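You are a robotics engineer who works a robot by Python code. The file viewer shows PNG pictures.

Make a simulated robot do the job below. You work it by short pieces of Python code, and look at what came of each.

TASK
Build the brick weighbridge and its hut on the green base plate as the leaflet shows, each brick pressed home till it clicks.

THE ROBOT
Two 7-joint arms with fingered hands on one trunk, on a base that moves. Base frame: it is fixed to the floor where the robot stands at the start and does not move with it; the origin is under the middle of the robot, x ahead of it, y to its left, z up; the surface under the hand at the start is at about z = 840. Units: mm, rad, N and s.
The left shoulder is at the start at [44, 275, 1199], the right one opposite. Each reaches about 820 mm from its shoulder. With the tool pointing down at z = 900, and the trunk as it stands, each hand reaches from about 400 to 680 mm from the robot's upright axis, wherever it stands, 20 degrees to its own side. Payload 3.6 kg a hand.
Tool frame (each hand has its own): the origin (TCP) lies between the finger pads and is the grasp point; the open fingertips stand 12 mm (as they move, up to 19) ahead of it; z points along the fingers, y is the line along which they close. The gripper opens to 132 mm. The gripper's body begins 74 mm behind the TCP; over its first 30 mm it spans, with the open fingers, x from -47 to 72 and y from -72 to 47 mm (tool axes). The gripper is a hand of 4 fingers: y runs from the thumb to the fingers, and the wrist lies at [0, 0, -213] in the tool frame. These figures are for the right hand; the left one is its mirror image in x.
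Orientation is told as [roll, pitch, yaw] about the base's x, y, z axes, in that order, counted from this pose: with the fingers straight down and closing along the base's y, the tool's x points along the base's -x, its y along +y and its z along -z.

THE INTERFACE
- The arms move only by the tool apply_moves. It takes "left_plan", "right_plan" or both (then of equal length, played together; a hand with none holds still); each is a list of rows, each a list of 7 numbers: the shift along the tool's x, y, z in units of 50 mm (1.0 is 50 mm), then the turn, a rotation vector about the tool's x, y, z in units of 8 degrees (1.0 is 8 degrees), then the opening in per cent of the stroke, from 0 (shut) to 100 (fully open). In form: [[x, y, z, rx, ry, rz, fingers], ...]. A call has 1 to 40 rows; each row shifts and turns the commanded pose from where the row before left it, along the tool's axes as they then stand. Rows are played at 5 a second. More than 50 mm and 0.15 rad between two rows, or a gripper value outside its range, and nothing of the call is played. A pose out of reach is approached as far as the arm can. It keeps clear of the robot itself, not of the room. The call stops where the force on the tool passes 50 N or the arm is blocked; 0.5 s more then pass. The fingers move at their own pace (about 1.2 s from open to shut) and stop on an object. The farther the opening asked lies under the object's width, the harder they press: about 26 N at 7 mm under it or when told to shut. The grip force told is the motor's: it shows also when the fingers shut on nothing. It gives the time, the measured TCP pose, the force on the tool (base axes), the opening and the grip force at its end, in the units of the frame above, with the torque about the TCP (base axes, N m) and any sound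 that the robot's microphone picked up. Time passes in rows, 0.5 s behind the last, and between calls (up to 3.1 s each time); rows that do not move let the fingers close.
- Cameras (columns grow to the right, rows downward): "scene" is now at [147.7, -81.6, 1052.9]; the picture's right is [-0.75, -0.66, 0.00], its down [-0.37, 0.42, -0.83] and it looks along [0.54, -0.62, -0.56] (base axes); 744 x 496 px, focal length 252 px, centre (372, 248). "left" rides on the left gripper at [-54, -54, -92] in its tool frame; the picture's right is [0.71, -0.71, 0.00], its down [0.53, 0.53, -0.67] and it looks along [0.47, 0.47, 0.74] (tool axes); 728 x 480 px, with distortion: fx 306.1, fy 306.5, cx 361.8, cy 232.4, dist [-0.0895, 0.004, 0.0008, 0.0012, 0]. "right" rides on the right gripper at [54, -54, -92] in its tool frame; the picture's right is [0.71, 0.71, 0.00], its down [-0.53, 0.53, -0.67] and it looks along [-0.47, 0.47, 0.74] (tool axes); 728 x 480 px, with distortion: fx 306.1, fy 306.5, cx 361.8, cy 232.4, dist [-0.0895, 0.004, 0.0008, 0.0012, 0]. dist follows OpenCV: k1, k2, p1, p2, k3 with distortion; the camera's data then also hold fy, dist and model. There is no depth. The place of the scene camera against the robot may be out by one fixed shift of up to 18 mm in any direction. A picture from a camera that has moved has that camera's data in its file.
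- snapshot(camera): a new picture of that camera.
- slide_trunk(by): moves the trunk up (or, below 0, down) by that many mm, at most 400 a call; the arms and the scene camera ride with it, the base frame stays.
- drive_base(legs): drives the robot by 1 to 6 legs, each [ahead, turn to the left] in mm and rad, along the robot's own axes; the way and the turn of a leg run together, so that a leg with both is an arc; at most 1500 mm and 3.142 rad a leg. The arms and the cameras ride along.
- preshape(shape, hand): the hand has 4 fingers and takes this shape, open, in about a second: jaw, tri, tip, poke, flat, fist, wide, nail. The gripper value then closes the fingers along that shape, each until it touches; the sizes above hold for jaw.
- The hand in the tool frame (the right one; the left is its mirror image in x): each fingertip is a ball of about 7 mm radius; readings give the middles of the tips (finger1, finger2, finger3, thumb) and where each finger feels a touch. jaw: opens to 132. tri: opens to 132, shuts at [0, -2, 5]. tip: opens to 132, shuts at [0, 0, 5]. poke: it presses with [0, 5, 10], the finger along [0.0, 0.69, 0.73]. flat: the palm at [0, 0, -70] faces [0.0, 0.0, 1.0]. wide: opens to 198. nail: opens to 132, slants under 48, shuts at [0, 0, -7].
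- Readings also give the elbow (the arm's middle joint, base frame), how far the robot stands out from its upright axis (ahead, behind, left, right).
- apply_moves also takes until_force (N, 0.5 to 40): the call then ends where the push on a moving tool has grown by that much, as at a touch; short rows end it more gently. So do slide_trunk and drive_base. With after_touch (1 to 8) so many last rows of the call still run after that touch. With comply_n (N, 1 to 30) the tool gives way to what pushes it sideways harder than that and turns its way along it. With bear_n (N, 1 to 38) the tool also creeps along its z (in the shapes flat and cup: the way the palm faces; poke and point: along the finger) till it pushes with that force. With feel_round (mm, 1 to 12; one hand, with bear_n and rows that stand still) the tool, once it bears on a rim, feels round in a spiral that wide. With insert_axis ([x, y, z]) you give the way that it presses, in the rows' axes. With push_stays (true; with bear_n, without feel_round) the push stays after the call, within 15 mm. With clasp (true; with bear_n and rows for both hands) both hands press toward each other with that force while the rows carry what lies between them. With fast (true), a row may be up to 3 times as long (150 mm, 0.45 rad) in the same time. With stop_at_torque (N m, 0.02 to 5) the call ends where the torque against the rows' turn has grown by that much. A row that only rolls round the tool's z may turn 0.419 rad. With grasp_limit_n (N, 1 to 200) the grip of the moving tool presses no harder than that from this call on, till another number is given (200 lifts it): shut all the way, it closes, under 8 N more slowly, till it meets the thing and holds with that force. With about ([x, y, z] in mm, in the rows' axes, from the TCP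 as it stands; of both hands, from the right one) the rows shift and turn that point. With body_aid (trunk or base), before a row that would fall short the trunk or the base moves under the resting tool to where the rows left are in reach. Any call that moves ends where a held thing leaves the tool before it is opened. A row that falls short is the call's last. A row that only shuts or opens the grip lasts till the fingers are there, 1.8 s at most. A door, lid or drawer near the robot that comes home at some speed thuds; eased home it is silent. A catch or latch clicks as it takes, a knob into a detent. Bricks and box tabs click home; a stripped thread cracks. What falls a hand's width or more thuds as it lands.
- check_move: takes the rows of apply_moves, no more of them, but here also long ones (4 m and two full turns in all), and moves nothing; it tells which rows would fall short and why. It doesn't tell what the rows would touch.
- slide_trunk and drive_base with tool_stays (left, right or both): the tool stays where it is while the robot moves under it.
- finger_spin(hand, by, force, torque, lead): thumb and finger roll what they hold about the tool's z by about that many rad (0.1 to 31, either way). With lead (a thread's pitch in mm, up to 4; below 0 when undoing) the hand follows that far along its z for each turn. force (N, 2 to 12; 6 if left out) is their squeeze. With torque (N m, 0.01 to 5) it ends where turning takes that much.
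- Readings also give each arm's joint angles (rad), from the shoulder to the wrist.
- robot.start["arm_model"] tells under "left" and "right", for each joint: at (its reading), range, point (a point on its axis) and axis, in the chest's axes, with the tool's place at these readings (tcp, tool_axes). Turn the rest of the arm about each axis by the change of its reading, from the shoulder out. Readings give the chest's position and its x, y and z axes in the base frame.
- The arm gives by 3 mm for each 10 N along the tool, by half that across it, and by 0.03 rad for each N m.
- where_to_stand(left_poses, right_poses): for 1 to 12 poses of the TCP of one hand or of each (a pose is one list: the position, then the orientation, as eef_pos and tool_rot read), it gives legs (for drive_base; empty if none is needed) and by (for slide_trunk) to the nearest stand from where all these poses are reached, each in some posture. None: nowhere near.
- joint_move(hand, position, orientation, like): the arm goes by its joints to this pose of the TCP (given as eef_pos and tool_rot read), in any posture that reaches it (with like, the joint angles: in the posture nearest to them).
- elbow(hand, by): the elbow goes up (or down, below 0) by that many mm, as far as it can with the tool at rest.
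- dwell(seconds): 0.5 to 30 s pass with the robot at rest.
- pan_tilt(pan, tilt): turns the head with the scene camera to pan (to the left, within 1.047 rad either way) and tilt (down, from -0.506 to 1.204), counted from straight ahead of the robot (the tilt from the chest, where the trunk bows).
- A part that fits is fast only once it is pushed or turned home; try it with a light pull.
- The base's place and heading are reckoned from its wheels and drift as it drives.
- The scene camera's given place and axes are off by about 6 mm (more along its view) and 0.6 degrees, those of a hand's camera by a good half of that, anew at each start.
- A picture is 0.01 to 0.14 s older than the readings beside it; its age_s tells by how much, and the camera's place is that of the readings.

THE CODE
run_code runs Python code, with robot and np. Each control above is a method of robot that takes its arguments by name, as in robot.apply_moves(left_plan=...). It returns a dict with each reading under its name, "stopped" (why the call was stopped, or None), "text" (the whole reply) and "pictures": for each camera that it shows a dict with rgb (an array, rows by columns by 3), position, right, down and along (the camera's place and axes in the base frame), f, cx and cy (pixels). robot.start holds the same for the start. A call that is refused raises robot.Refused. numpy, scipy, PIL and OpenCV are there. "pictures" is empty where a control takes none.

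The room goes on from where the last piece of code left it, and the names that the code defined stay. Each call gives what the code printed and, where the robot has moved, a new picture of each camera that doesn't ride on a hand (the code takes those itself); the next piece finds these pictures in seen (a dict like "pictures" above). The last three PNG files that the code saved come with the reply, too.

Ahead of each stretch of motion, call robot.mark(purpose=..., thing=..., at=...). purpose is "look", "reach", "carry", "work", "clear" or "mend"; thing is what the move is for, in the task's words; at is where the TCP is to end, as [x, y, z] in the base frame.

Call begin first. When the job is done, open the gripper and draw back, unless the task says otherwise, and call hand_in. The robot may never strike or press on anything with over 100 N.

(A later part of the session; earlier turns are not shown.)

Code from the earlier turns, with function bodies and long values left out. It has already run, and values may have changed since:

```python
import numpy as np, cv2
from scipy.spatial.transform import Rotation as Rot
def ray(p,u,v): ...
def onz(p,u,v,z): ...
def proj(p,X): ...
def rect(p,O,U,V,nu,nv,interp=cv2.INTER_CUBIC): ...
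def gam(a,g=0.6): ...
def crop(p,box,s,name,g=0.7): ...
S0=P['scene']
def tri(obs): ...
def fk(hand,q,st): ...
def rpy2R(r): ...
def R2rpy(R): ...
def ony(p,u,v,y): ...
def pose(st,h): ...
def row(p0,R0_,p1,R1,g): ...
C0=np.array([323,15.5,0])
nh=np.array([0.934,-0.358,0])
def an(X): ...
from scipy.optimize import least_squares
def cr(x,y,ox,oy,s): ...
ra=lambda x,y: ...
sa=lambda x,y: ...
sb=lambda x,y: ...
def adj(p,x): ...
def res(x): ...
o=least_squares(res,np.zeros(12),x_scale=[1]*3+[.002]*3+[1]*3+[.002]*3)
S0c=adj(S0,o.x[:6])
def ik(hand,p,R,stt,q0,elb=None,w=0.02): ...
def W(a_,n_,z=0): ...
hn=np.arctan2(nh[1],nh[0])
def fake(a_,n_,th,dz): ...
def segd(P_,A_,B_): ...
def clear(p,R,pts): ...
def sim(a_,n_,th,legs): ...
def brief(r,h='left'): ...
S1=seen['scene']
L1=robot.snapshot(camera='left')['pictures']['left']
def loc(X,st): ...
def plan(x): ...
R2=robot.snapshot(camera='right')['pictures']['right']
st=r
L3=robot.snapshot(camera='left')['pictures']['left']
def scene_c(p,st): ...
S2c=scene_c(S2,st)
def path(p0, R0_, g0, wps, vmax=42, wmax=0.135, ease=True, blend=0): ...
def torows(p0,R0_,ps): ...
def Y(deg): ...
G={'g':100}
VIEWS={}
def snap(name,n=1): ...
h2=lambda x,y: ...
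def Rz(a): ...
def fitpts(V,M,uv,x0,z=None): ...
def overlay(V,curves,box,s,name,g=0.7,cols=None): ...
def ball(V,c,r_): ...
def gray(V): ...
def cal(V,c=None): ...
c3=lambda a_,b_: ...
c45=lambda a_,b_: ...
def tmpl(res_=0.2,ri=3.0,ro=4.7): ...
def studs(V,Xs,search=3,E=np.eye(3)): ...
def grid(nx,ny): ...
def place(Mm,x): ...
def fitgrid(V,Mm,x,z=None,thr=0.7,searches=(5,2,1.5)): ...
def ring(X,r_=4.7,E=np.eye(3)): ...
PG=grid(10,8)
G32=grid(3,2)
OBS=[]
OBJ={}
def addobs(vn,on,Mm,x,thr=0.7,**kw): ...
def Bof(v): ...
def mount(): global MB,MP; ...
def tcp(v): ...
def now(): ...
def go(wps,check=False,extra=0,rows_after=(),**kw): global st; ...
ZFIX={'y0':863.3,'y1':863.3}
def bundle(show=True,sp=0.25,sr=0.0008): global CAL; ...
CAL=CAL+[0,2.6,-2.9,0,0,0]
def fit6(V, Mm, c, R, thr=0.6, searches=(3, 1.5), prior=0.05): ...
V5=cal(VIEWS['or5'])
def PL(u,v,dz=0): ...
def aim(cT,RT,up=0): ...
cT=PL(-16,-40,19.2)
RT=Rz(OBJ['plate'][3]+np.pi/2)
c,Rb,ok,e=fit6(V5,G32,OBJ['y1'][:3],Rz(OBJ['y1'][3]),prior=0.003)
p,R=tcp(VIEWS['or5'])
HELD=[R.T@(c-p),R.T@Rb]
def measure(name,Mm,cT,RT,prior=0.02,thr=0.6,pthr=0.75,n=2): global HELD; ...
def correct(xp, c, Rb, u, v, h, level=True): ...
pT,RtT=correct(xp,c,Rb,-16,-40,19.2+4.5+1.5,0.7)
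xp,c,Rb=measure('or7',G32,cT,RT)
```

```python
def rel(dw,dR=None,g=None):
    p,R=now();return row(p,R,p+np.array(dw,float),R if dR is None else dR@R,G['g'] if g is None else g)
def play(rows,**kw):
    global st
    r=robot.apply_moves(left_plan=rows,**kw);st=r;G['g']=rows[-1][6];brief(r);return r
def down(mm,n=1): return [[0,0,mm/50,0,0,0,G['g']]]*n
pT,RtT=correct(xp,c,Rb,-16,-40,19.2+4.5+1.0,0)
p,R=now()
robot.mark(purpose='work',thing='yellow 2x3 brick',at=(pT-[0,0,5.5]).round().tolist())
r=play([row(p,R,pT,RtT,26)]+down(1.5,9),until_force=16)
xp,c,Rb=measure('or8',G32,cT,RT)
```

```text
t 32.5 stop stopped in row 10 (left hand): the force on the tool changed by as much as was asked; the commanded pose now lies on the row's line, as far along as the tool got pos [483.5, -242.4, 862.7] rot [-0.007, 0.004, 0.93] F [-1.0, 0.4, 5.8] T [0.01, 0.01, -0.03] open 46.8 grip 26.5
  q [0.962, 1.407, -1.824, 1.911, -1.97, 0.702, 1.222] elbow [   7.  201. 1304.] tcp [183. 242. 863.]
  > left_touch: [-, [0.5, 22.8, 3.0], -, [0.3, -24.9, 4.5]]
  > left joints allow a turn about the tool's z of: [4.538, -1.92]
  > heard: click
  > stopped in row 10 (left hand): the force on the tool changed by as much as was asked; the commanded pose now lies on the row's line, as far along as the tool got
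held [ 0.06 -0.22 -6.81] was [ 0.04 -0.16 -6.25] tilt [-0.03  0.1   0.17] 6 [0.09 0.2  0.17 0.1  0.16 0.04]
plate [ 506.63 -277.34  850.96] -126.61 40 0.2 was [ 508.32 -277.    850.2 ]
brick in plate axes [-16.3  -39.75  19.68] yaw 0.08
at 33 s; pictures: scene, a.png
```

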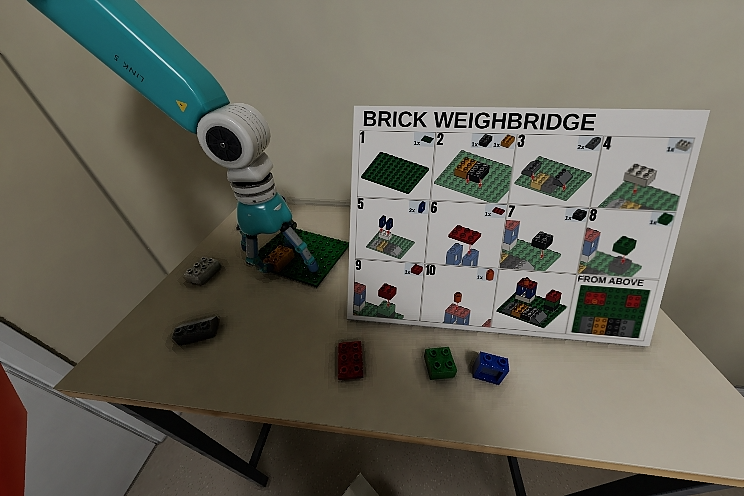

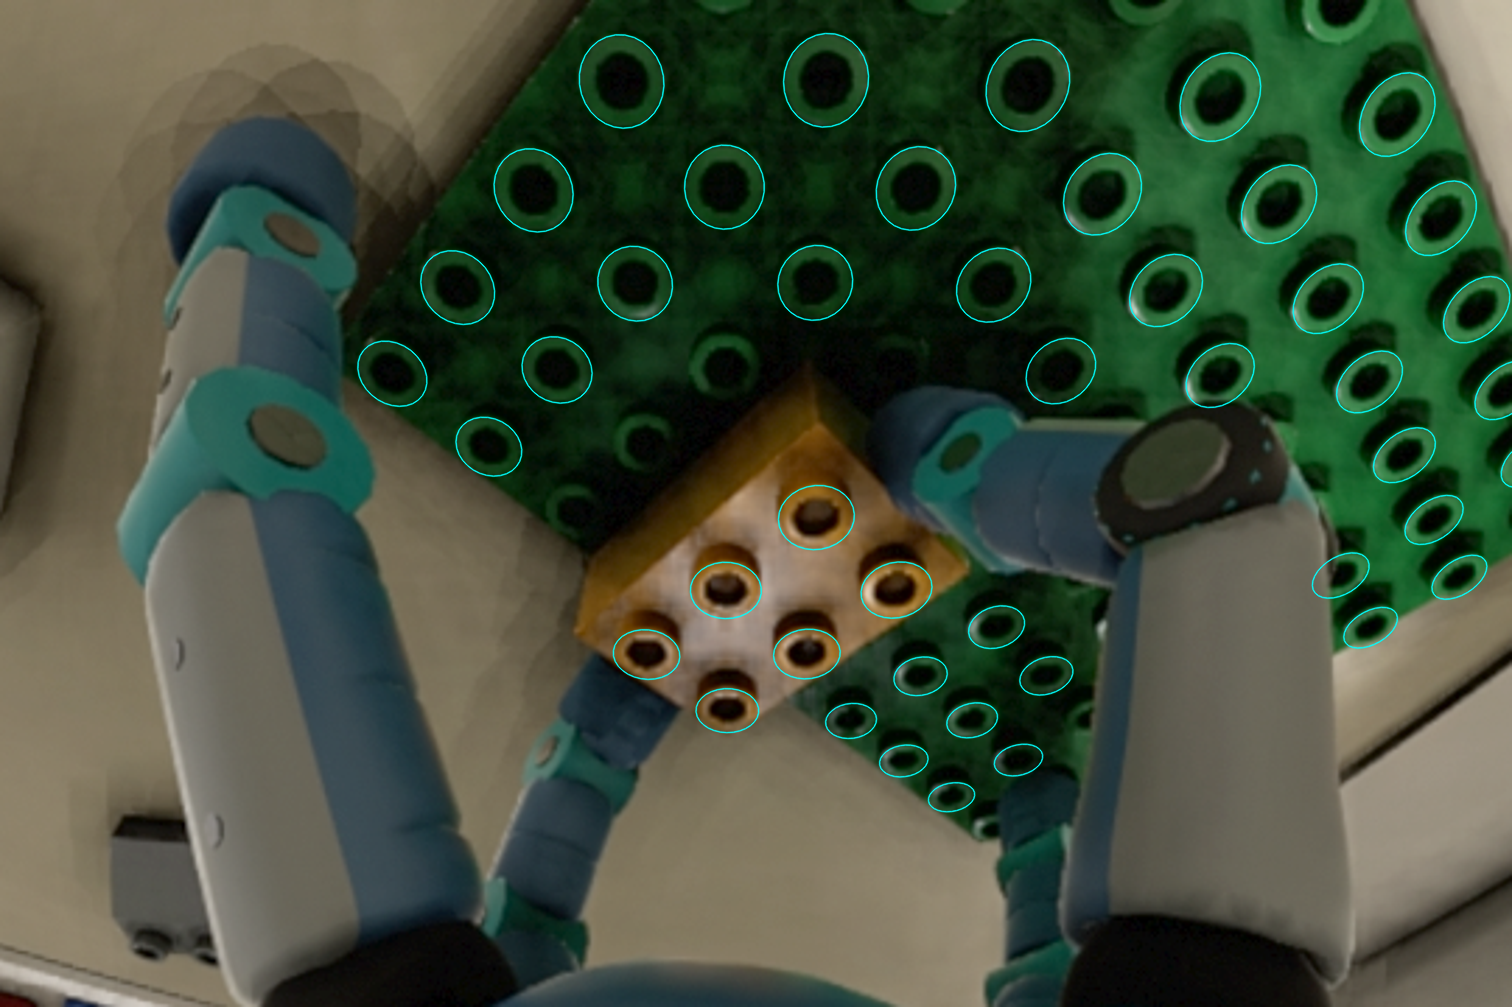

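```python
robot.mark(purpose='work',thing='yellow 2x3 brick',at=[484,-242,864])
r=play(down(-3.2)+down(0,2))
xp,c,Rb=measure('or9',G32,cT,RT)
```

```text
t 33.2 stop None pos [485.2, -240.8, 864.1] rot [-0.004, 0.003, 0.929] F [1.6, 0.4, -0.7] T [0.05, 0.01, -0.01] open 46.6 grip 26.1
  q [0.963, 1.41, -1.824, 1.913, -1.965, 0.705, 1.218] elbow [   5.  202. 1303.] tcp [181. 243. 864.]
  > left_mean force: [0.17, -0.36, -0.45]
  > left_touch: [-, [0.6, 23.2, 3.9], -, [-0.7, -24.4, 4.4]]
  > left joints allow a turn about the tool's z of: [4.538, -1.92]
held [ 0.24 -0.03 -6.05] was [ 0.06 -0.22 -6.81] tilt [ 0.52  0.32 -0.15] 6 [0.13 0.04 0.17 0.02 0.02 0.06]
plate [ 507.79 -278.16  850.79] -126.56 40 0.22 was [ 508.32 -277.    850.2 ]
brick in plate axes [-16.14 -39.82  19.71] yaw -0.29
at 33 s; pictures: scene, a.png
```

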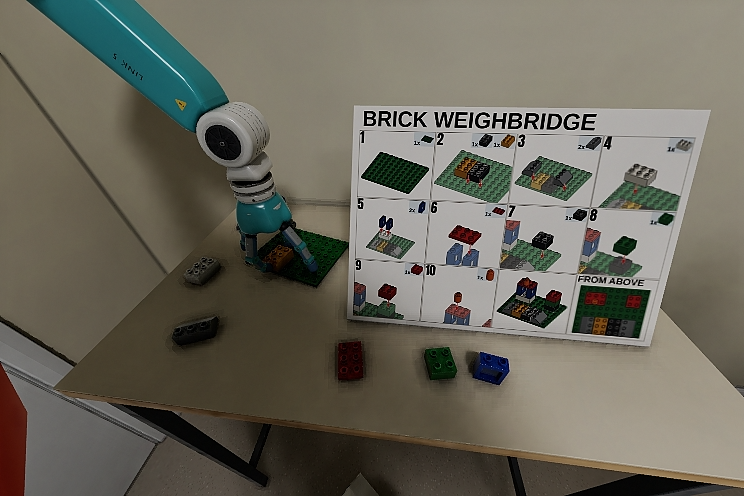

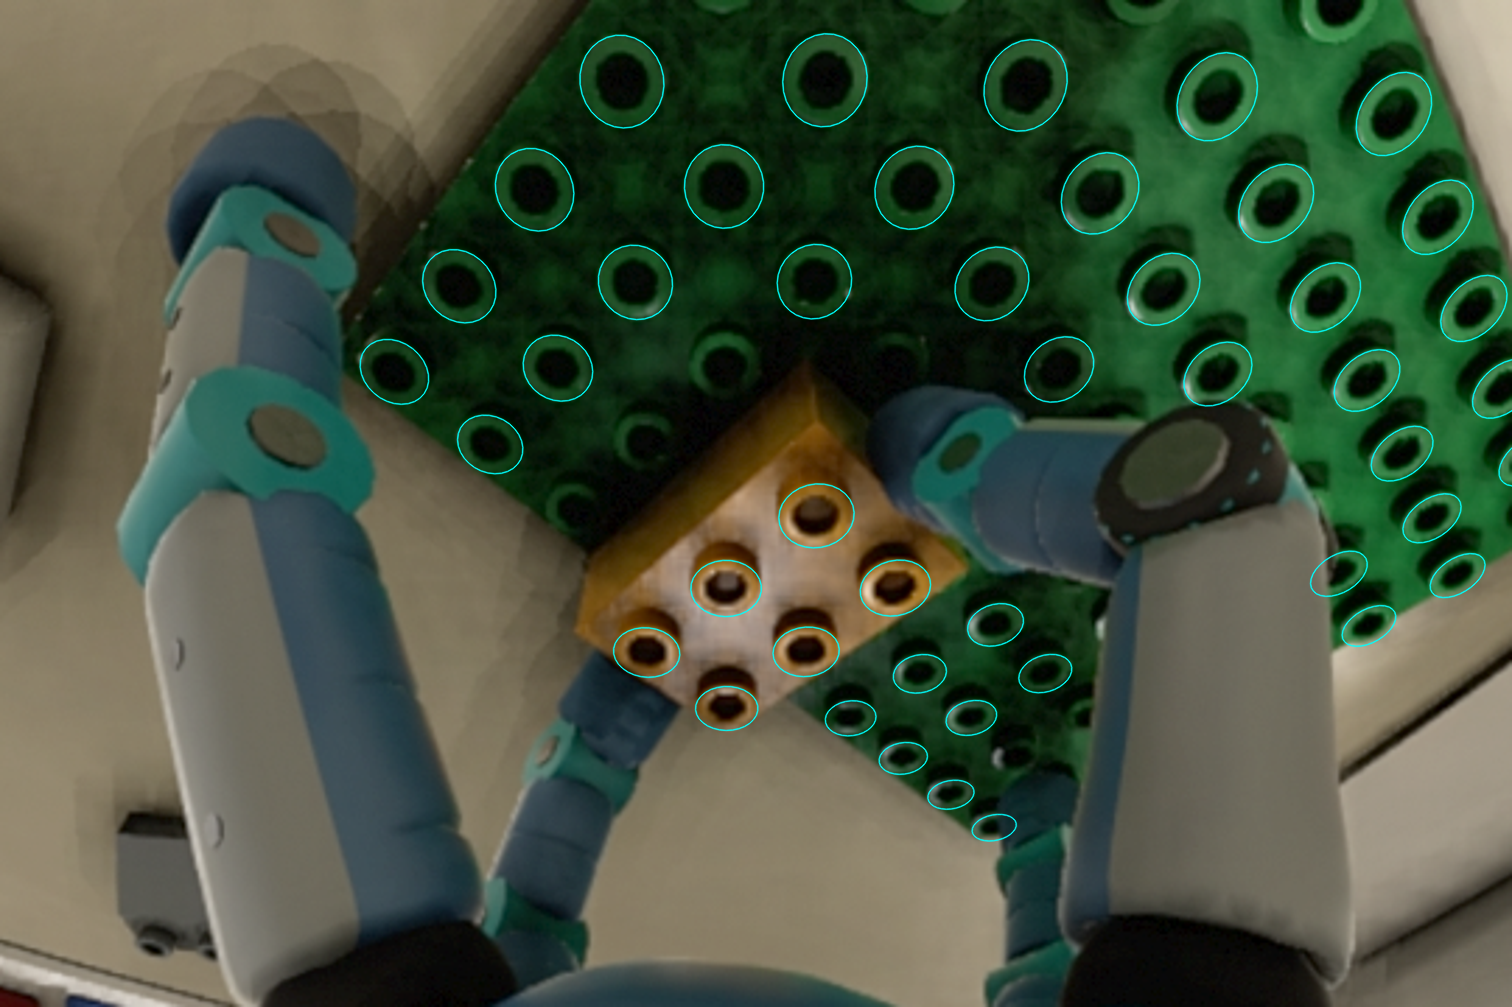

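```python
r=play(down(-2.0)+down(0,2))
xp,c,Rb=measure('or10',G32,cT,RT)
Vc=cal(VIEWS['or10']);cc,RR,ok,e=fit6(Vc,PG,xp[:3],Rz(xp[3]),thr=0.75);print(cc,Rot.from_matrix(RR).as_euler('xyz',degrees=True),RR.T@(c-cc))
```

```text
t 33.9 stop None pos [484.4, -242.1, 865.5] rot [-0.004, 0.003, 0.929] F [-0.5, 0.7, -1.0] T [0.01, 0.01, 0.06] open 46.6 grip 26.4
  q [0.965, 1.414, -1.822, 1.918, -1.963, 0.709, 1.218] elbow [   4.  198. 1307.] tcp [183. 243. 866.]
  > left_mean force: [0.19, -0.23, -0.75]
  > left_touch: [-, [0.0, 22.5, 4.1], -, [-0.1, -24.9, 3.6]]
  > left joints allow a turn about the tool's z of: [4.538, -1.92]
held [ 0.41 -0.03 -6.02] was [ 0.24 -0.03 -6.05] tilt [ 1.28 -0.2  -0.15] 6 [0.1  0.08 0.19 0.13 0.04 0.09]
plate [ 506.95 -279.27  851.62] -126.42 33 0.82 was [ 508.32 -277.    850.2 ]
brick in plate axes [-16.01 -39.7   20.38] yaw -0.43
[ 507.11556547 -279.19838505  852.11572567] [   0.03876843    1.13511014 -126.54665205] [-16.16025192 -39.81591062  19.60299999]
at 34 s; pictures: scene, a.png
```

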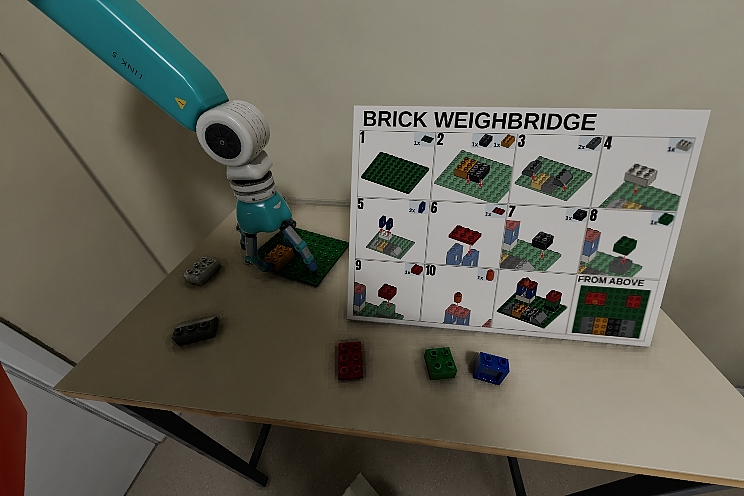

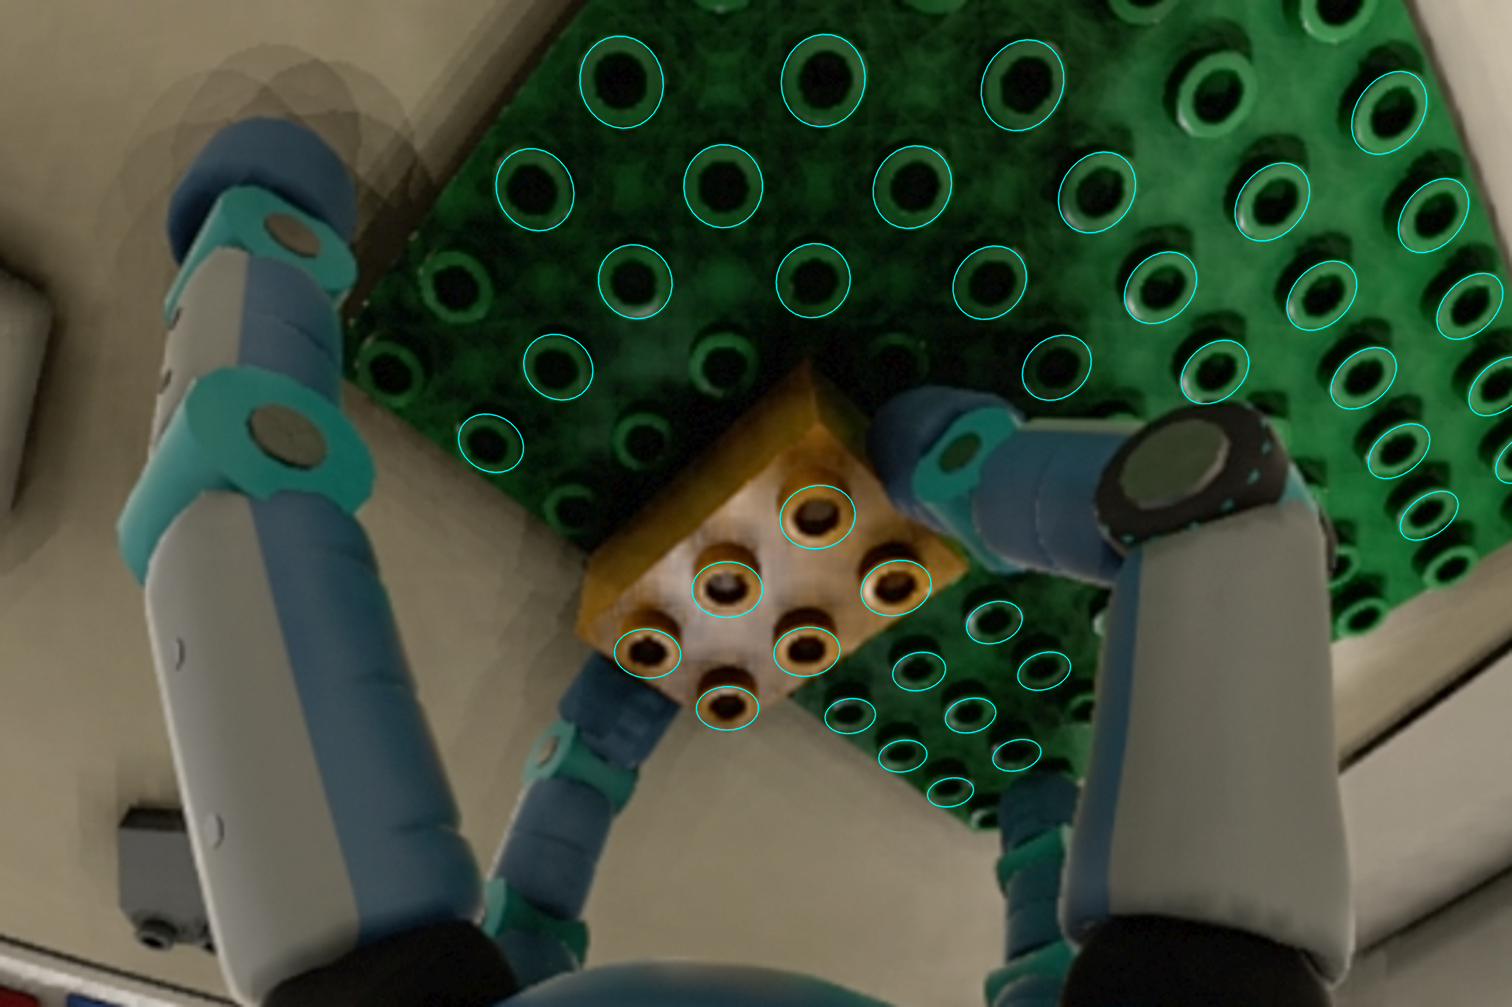

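```python
def toolpt(vn,u,v,axis,val):
    V=cal(VIEWS[vn]);R=Bof(VIEWS[vn])@MB.T;p=tcp(VIEWS[vn])[0];o_=R.T@(V['position']-p);d=R.T@ray(V,u,v)
    return (o_+d*(val-o_[axis])/d[axis]).round(1)
print('thumb pins, grip48',toolpt('or6',517.9,166,0,-10),toolpt('or6',443.6,161.4,0,-9))
print('thumb pins, 58',toolpt('or1',533,158,0,-10),toolpt('or1',459,146,0,-9))
print('thumb pins, 73',toolpt('or3',547,159,0,-10),toolpt('or3',474,137,0,-9))
print('thumb base',toolpt('or1',530,350,0,-5))
print('side pins',toolpt('or1',185,151,1,-10),toolpt('or1',155,63,1,-9),'squeezed',toolpt('or6',203,155,1,-10),toolpt('or6',205,84,1,-9))
print('leaflet BL',an(tri([(cal(VIEWS['or1']),475,114),(cal(VIEWS['or3']),561,75)])[0]))
print('leaflet TL',an(tri([(cal(L3),138,257),(R2,594,363)])[0]),tri([(cal(L3),138,257),(R2,594,363)])[1], 'TR',an(tri([(S2c,711,110),(R2,423,357)])[0]))
crop(S0,(325,155,405,205),16,'a.png',0.5)
crop(S1,(20,270,130,345),13,'b.png',0.5)
```

```text
thumb pins, grip48 [-10.  -51.4 -39.5] [ -9.  -36.5 -17.5]
thumb pins, 58 [-10.  -54.7 -40.1] [ -9.  -42.3 -15.8]
thumb pins, 73 [-10.  -56.5 -42.8] [ -9.  -47.  -16.9]
thumb base [ -5.  -37.4 -74. ]
side pins [-61.6 -10.  -46.9] [-78.7  -9.  -26.7] squeezed [-58.8 -10.  -44.8] [-69.   -9.  -20.2]
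leaflet BL [333. 136. 845.]
leaflet TL [ 328.  285. 1099.] [2.0, 2.0] TR [ 752.  287. 1105.]
at 34 s; pictures: a.png, b.png
```

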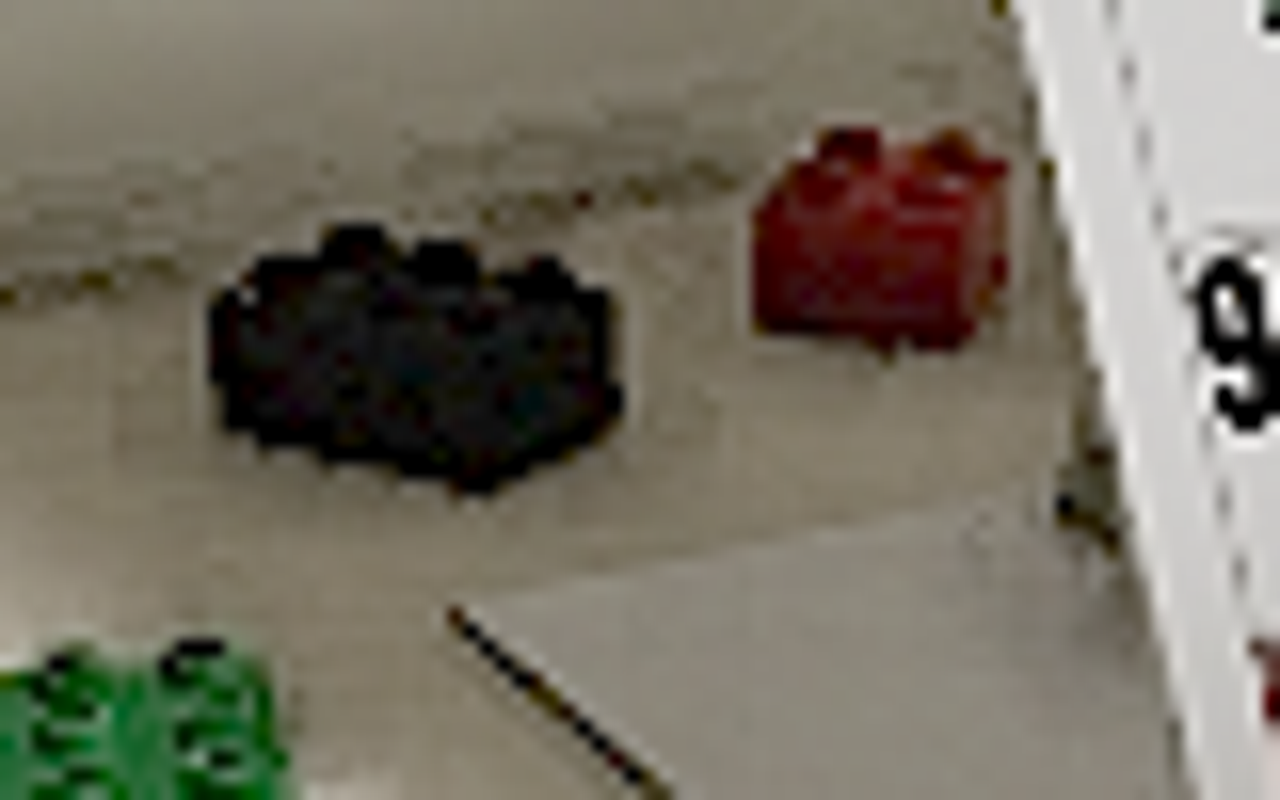

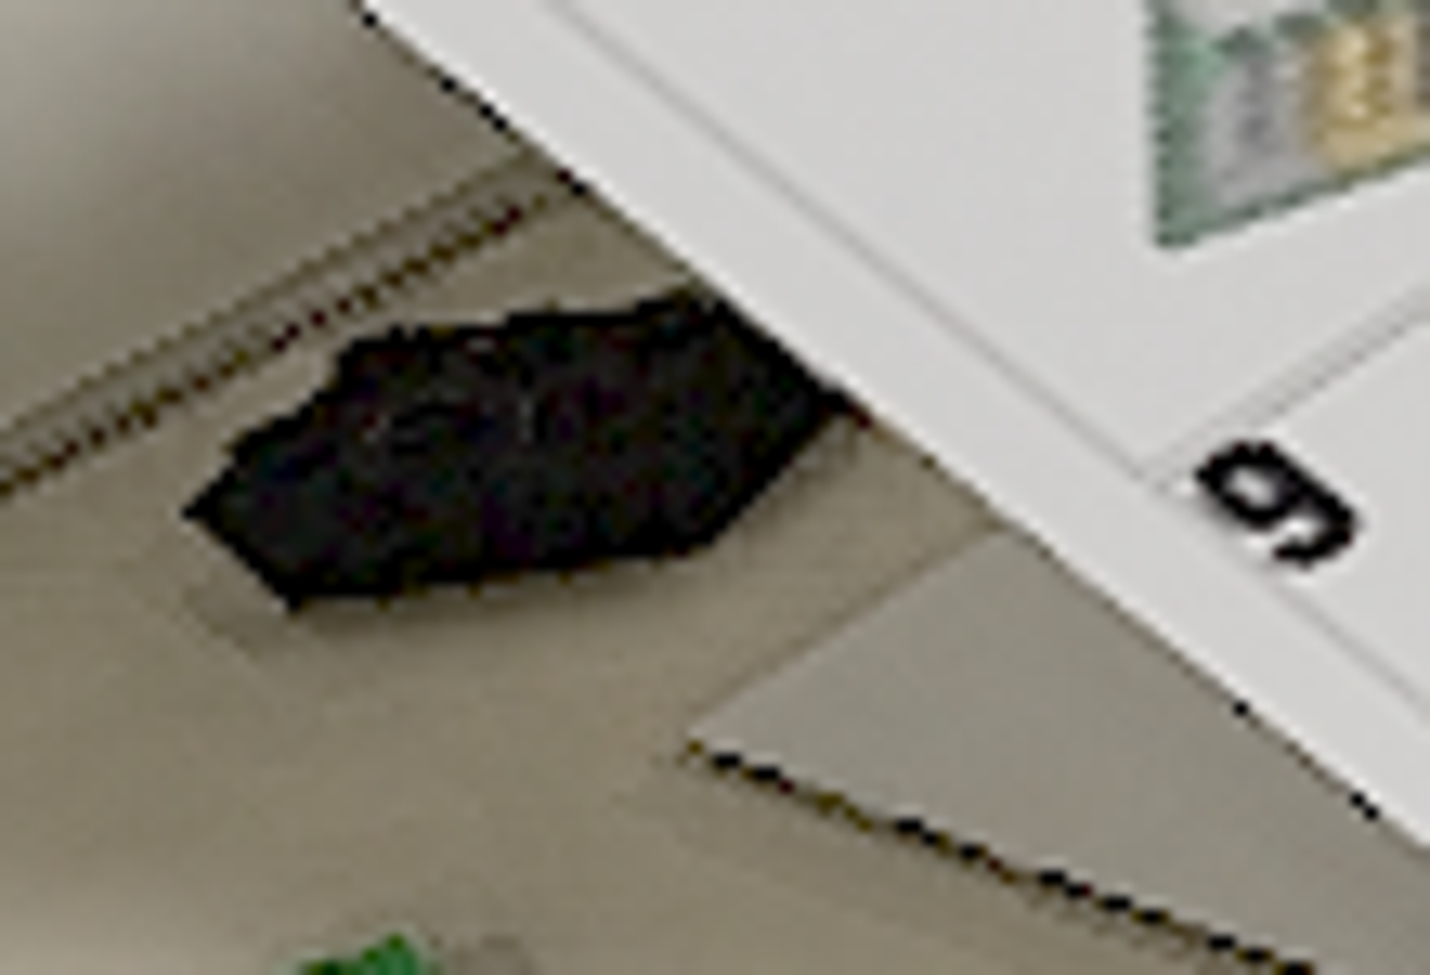

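```python
S1c=adj(S1,np.r_[Rz(-0.783)@o.x[:3],0,0,0])
for nm,S_,pts,ox,oy,s_ in [('S0',S0c,[(225,425),(480,490),(620,408),(452,608),(755,330),(965,350),(1005,285),(1070,505),(0,298),(740,178)],325,155,16),('S1',S1c,[(292,605),(705,545),(835,410),(688,748),(0,487),(520,212)],20,270,13)]:
    print(nm,[an(onz(S_,*cr(*q,ox,oy,s_),837))[:2].tolist() for q in pts])
print('S2',[an(onz(S2c,*q,840))[:2].tolist() for q in [(347,319),(245,200),(345,205),(53,389)]])
print('L1 back edge',[an(onz(cal(L1),*q,840))[:2].tolist() for q in [(57,0),(60,60),(66,110)]])
crop(L1,(20,0,160,140),9,'a.png',0.8)
crop(R2,(340,140,460,320),7,'b.png',0.8)
```

```text
S0 [[337.0, 417.0], [359.0, 376.0], [391.0, 398.0], [338.0, 338.0], [425.0, 420.0], [449.0, 398.0], [470.0, 422.0], [429.0, 334.0], [327.0, 487.0], [460.0, 493.0]]
S1 [[341.0, 399.0], [364.0, 360.0], [385.0, 373.0], [341.0, 321.0], [342.0, 464.0], [399.0, 466.0]]
S2 [[342.0, 145.0], [-1.0, 482.0], [270.0, 487.0], [8.0, 6.0]]
L1 back edge [[193.0, 465.0], [87.0, 470.0], [-14.0, 474.0]]
at 34 s; pictures: a.png, b.png
```

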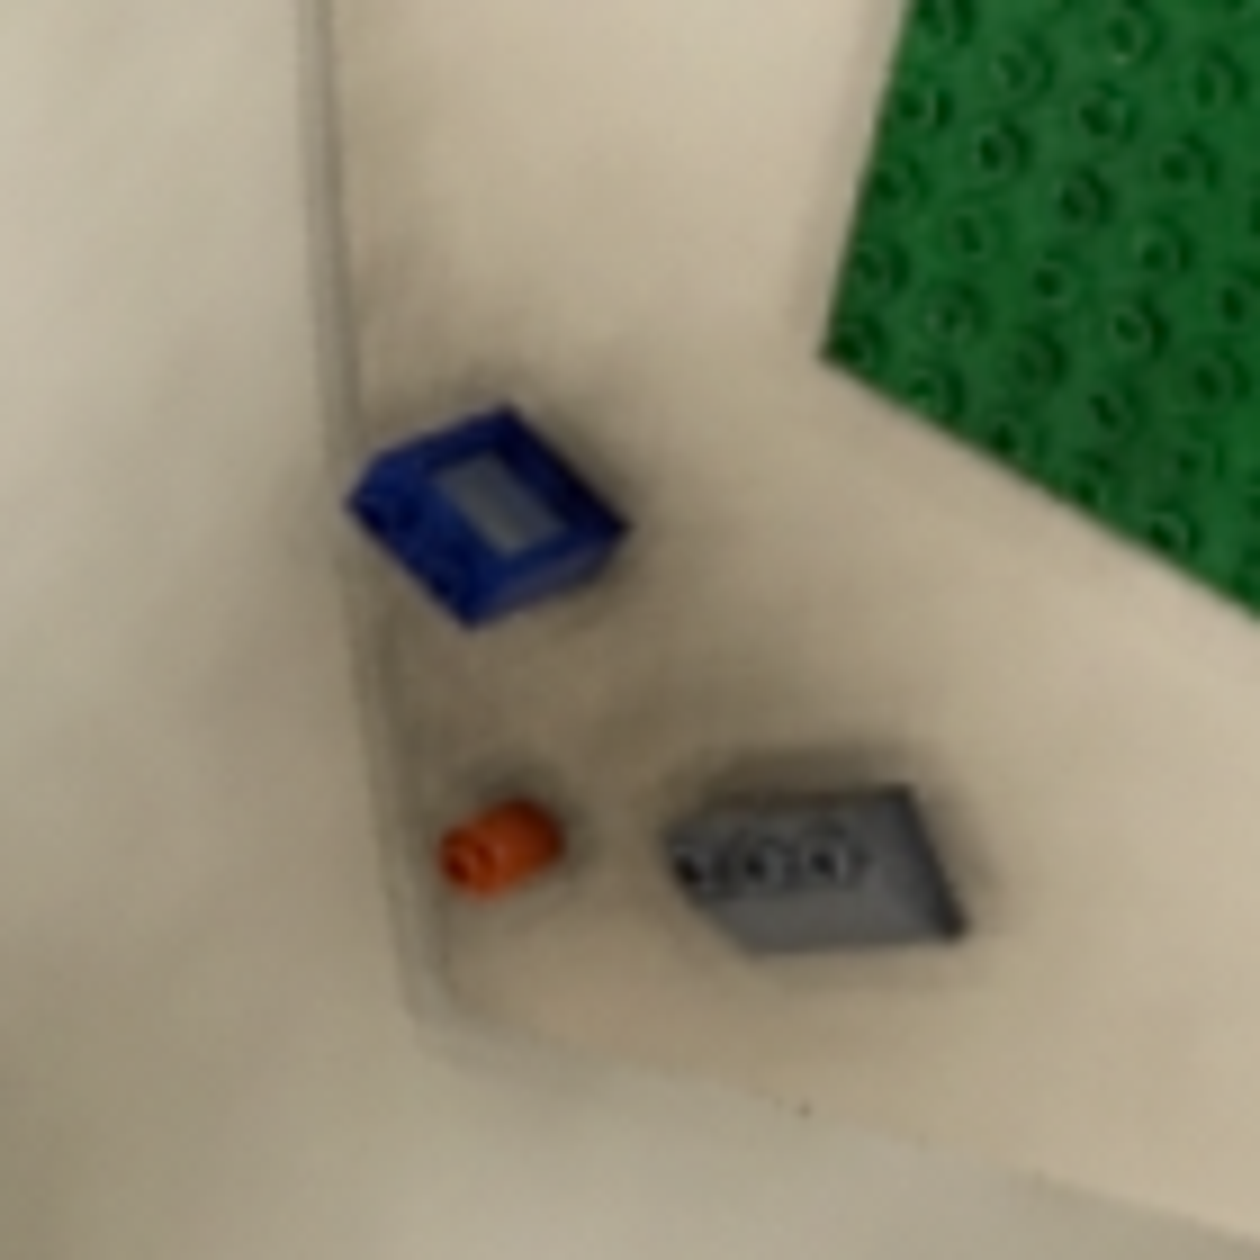

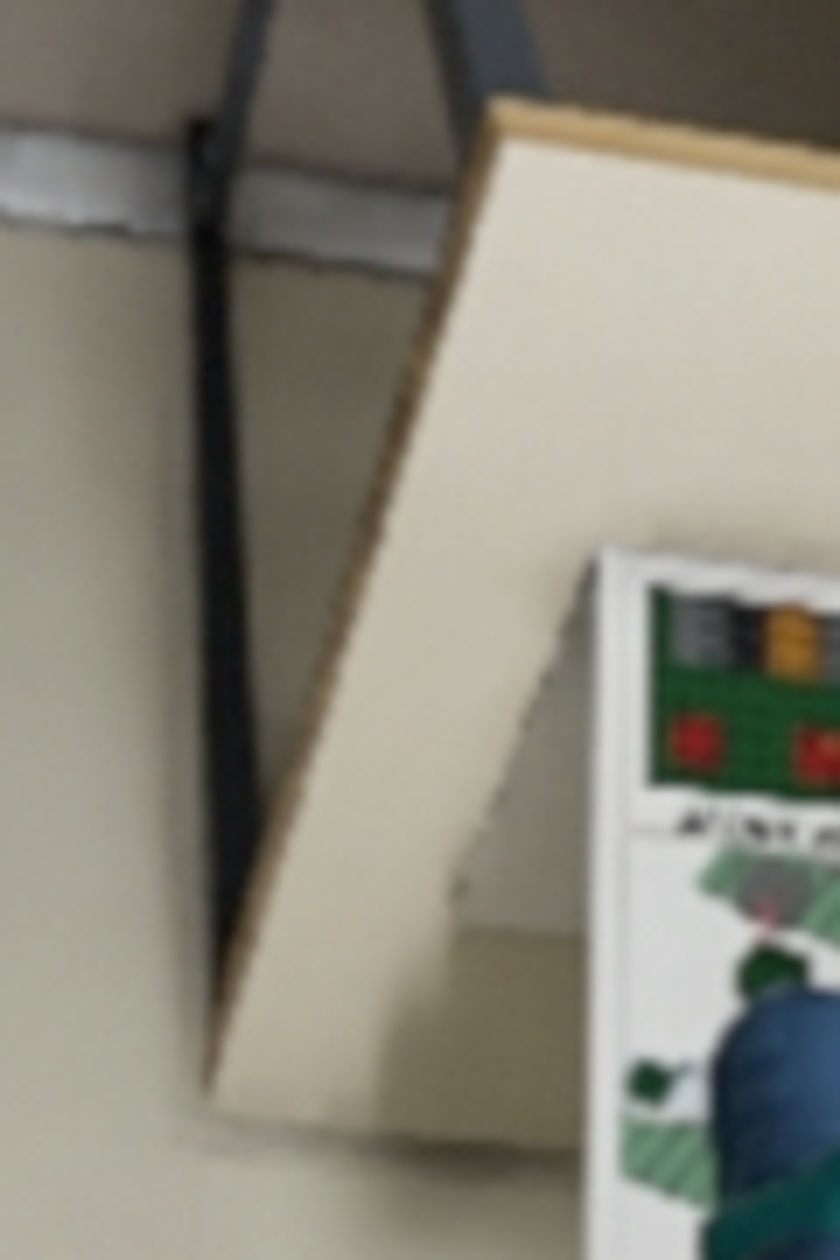

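```python
print('wall floor',[an(onz(R2,*q,0))[:2].tolist() for q in [(60,123),(130,131),(345,159),(395,166)]],'skirting top',[an(onz(R2,*q,90))[:2].tolist() for q in [(60,136),(345,172)]])
WALL=478
LF=np.array([W(a_,136+151*s,840+262*s) for a_ in np.r_[np.arange(330,480,6),np.arange(480,760,12)] for s in np.linspace(0,1,50)])
def handpts(g,side=(95,-8),shape='tip'):
    # spheres (x,y,z,r) in the tool frame; g = opening in mm
    S=[]
    def seg(a,b,ra,rb,n=5):
        for s in np.linspace(0,1,n):S.append([*(np.array(a,float)*(1-s)+np.array(b,float)*s),ra*(1-s)+rb*s])
    t=g/2+7;k=45+0.27*g/1.0*0.6;pin=min(t+7,k+8)
    dirs=[(0,1),(0,-1)]+([(1,0),(-1,0)] if shape=='jaw' else [])
    for dx,dy in dirs:
        f=lambda r_,z:(dx*r_,dy*r_,z)
        seg(f(37,-74),f(k,-41),11,11);seg(f(k,-41),f(pin,-17),10,9,4);seg(f(pin,-17),f(t,4.5),8,7.5,4)
    if shape!='jaw':
        for dx in(1,-1):seg((dx*37,0,-74),(dx*61,0,-46),11,11);seg((dx*61,0,-46),(dx*side[0],0,side[1]),10,8,7)
    nf=len(S)
    for ang in np.arange(0,360,45):S.append([28*np.cos(np.radians(ang)),28*np.sin(np.radians(ang)),-96,25])
    seg((0,0,-125),(0,0,-165),42,46,3);S.append([0,0,-213,62])
    seg((-56,-56,-100),(-45,-45,-135),20,12,3)
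    return np.array(S),nf
BOX={}  # name: (centre xy, yaw, half x, half y, top z)
def clearance(ps,g_side=(95,-8),shape='tip',skip=(),arm=True,verbose=True):
    q=np.array(st['left_joint angles']);best={}
    def upd(k,d,i):
        if k not in best or d<best[k][0]:best[k]=(round(float(d),1),i)
    for i,(p,R,g) in enumerate(ps):
        S,nf=handpts(g*1.32,g_side,shape);X=S[:,:3]@R.T+p;rr=S[:,3]
        D=np.linalg.norm(X[:,None]-LF[None],axis=2).min(1)-rr;upd('leaflet',D.min(),i)
        upd('wall',(WALL-(X-C0)@nh-rr).min(),i);upd('table',(X[:,2]-rr-840).min(),i)
        for k,(c_,yw_,hx,hy,zt) in BOX.items():
            if k in skip:continue
            L=(X-[c_[0],c_[1],0])@Rz(yw_);d=np.stack([np.maximum(np.abs(L[:,0])-hx,0),np.maximum(np.abs(L[:,1])-hy,0),np.maximum(L[:,2]-zt,0)],1)
            upd(k,(np.linalg.norm(d,axis=1)-rr).min(),i)
        if arm:
            q,e,pts=ik('left',p,R,st,q);upd('forearm',segd(LF,pts[3],pts[5])-48,i);upd('-ik',-e,i)
    if verbose:print({k:v for k,v in best.items() if v[0]<45},'q',q.round(2),'elbow',an(pts[3]) if arm else '')
    return best
def planpath(wps,**pk):
    p0,R0_=now();return path(p0,R0_,G['g'],wps,**pk)
HA=lambda deg:hn-np.radians(deg)  # heading of a direction that many degrees right of n
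BOX['red']=(W(445,420),HA(45),16,16,864);BOX['black']=(W(358,390),HA(-28),24,16,864)
BOX['winF']=(W(112,422),HA(45),16,8,883);BOX['slopeF']=(W(55,365),HA(0),24,16,864);BOX['round']=(W(35,435),0,8,8,864)
BOX['white']=(W(57,203),HA(12),24,16,864);BOX['slopeN']=(W(123,92),HA(70),24,16,864);BOX['redpl']=([267,-337.3],np.radians(171.5),24,16,851)
BOX['green']=(W(474,80),HA(0),16,16,864);BOX['winN']=(W(530,78),HA(100),16,8,883)
p,R=now()
wps=[(p+[0,0,35],R,56),(W(285,368,930),Y(97),56)]
clearance(planpath(wps));go(wps,check=True)
```

```text
wall floor [[2397.0, 495.0], [2007.0, 496.0], [926.0, 480.0], [668.0, 473.0]] skirting top [[2335.0, 517.0], [919.0, 501.0]]
{'leaflet': (30.7, 5), 'table': (34.5, 0), 'forearm': (44.7, 5), '-ik': (-0.0, 7)} q [ 1.16  1.18 -1.66  1.46 -1.51  0.98  1.59] elbow [  85.  233. 1302.]
8 rows: every row is in reach
left fingertips at the last pose, as now bent (base frame): [[554.0, -306.0, 926.0], [537.0, -385.0, 926.0], [572.0, -456.0, 926.0], [591.0, -379.0, 926.0]]
at 34 s; pictures: scene
```

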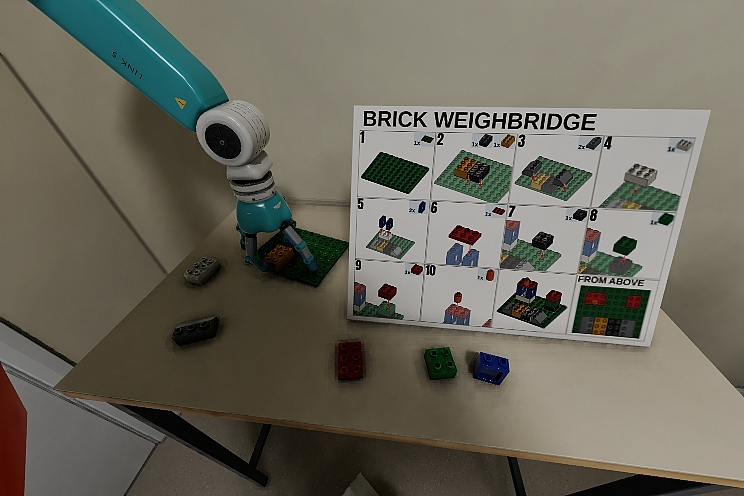

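```python
WALL=485
robot.mark(purpose='clear',thing='yellow 2x3 brick',at=[484,-242,900])
r=play(down(2.5)+[[0,0,0,0,0,0,50]])
p,R=now()
robot.mark(purpose='reach',thing='black 2x3 brick',at=W(358,390,858).round().tolist())
wps=[(p+[0,0,35],R,54),(W(225,335,925),Y(78),56),(W(285,372,930),Y(97),56)]
clearance(planpath(wps));r=go(wps)
V=snap('bk1',3);crop(V,(0,0,728,480),2,'l.png',0.6)
```

```text
t 35.6 stop None pos [484.8, -243.0, 864.9] rot [-0.006, 0.003, 0.929] F [-0.6, 0.2, -0.3] T [0.0, 0.03, 0.0] open 65.7 grip 0.0
  q [0.962, 1.408, -1.822, 1.913, -1.967, 0.705, 1.22] elbow [   5.  197. 1304.] tcp [184. 244. 865.]
  > left joints allow a turn about the tool's z of: [4.538, -1.92]
{'leaflet': (42.2, 6), 'table': (33.5, 0), '-ik': (-0.0, 7)} q [ 1.17  1.17 -1.68  1.44 -1.49  0.97  1.57] elbow [  88.  234. 1303.]
t 37.7 stop None pos [567.6, -384.5, 929.8] rot [0.002, 0.0, 1.687] F [0.3, -0.4, 0.3] T [0.01, 0.0, 0.02] open 73.0 grip 0.0
  q [1.159, 1.173, -1.656, 1.443, -1.508, 0.983, 1.574] elbow [  85.  235. 1302.] tcp [286. 372. 930.]
  > left joints allow a turn about the tool's z of: [4.538, -1.396]
  tcp [ 567.57 -384.11  928.99] err [-0.85 -0.25 -1.01] [-0.0013  0.0017 -0.0059] rows 8
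at 38 s; pictures: scene, l.png
```

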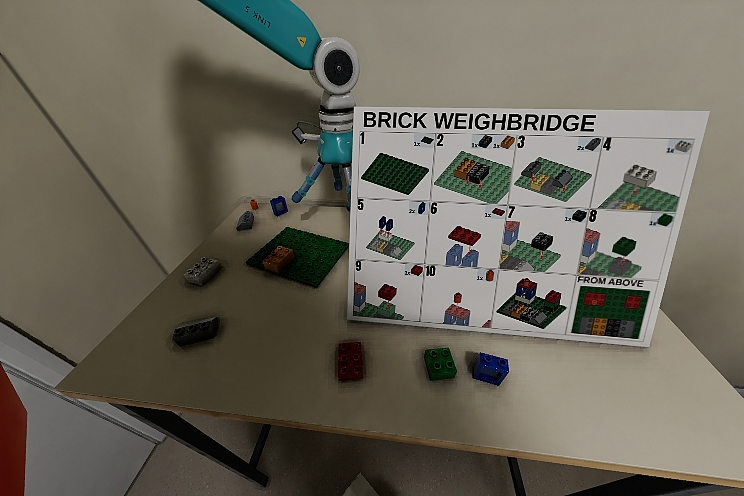

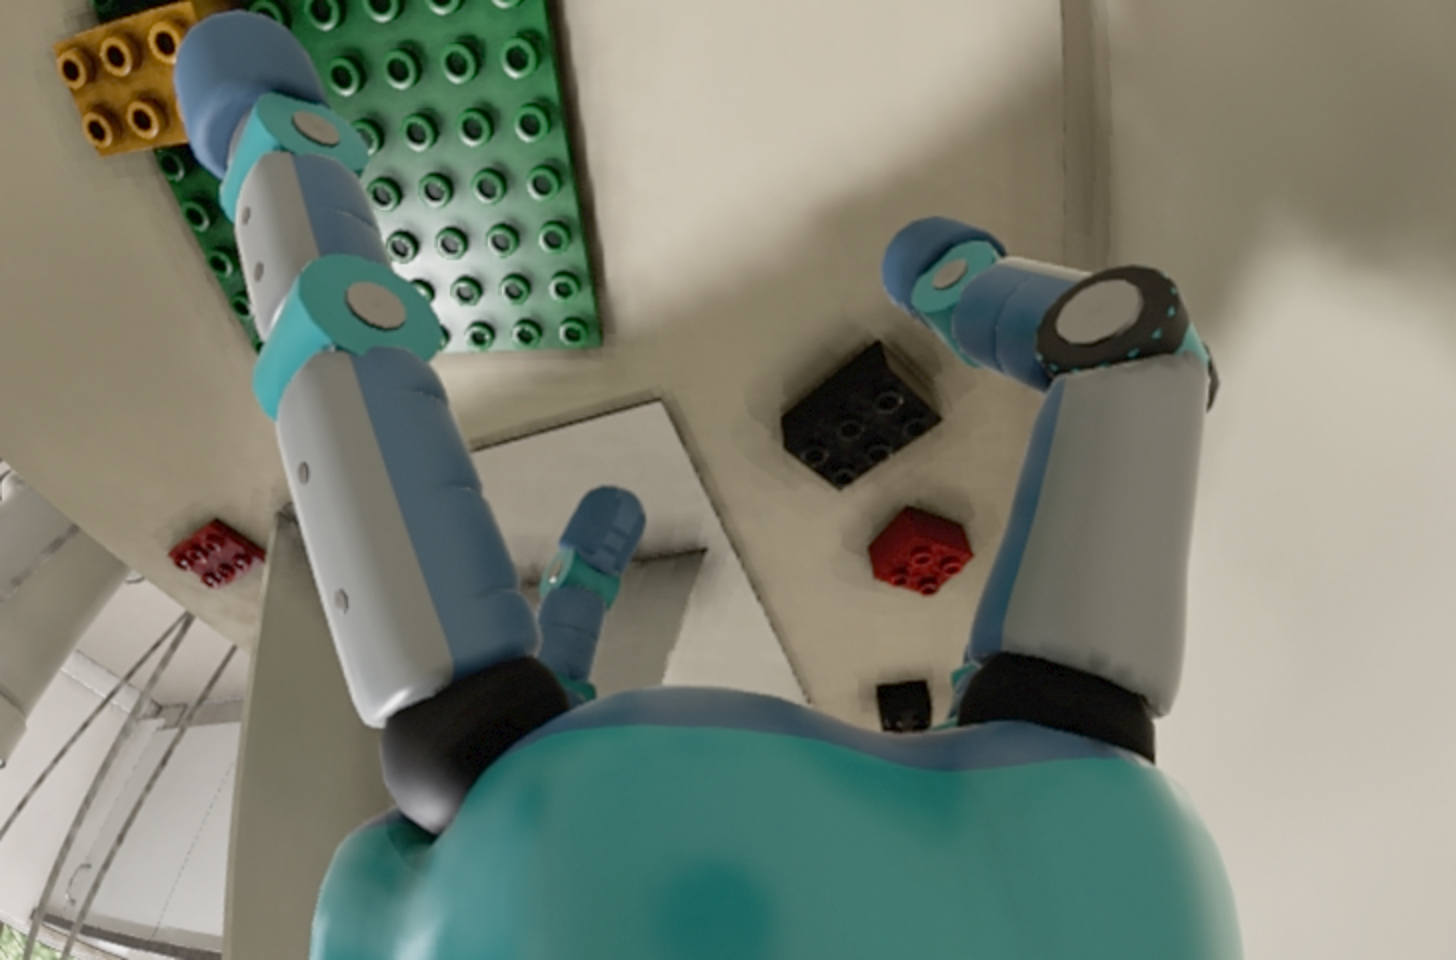

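```python
Vc=cal(V)
xp,ok,e=addobs('bk1','plate',PG,OBJ['plate'],thr=0.75);print(xp,np.degrees(xp[3]),ok.sum(),e[ok].mean())
for n,q,z in [('blk top corners',[(941,417),(840,489),(783,447)],859.2),('blk bottom',[(880,341),(781,415)],840),('red bottom',[(910,505),(868,549),(961,518)],840),('red top',[(973,554),(876,575),(930,594)],859.2),('b22 bottom',[(876,684),(927,680)],840),('foot',[(660,399),(705,548),(808,700)],842),('edge',[(1060,10),(1063,240),(1105,10),(1108,240)],840)]:
    print(n,[an(onz(Vc,*h2(*u),z))[:2].tolist() for u in q])
crop(V,(375,160,505,310),9,'a.png',0.45)
crop(V,(420,325,490,380),16,'b.png',0.45)
```

```text
[ 507.25965829 -278.88069646  849.65511874   -2.21133312] -126.70005515743776 19 0.2943400607864077
blk top corners [[355.0, 423.0], [379.0, 383.0], [353.0, 367.0]]
blk bottom [[332.0, 409.0], [353.0, 368.0]]
red bottom [[417.0, 410.0], [441.0, 388.0], [432.0, 431.0]]
red top [[434.0, 431.0], [436.0, 389.0], [458.0, 411.0]]
b22 bottom [[570.0, 375.0], [575.0, 405.0]]
foot [[331.0, 327.0], [416.0, 316.0], [573.0, 331.0]]
edge [[246.0, 469.0], [312.0, 470.0], [249.0, 481.0], [315.0, 484.0]]
at 38 s; pictures: a.png, b.png
```

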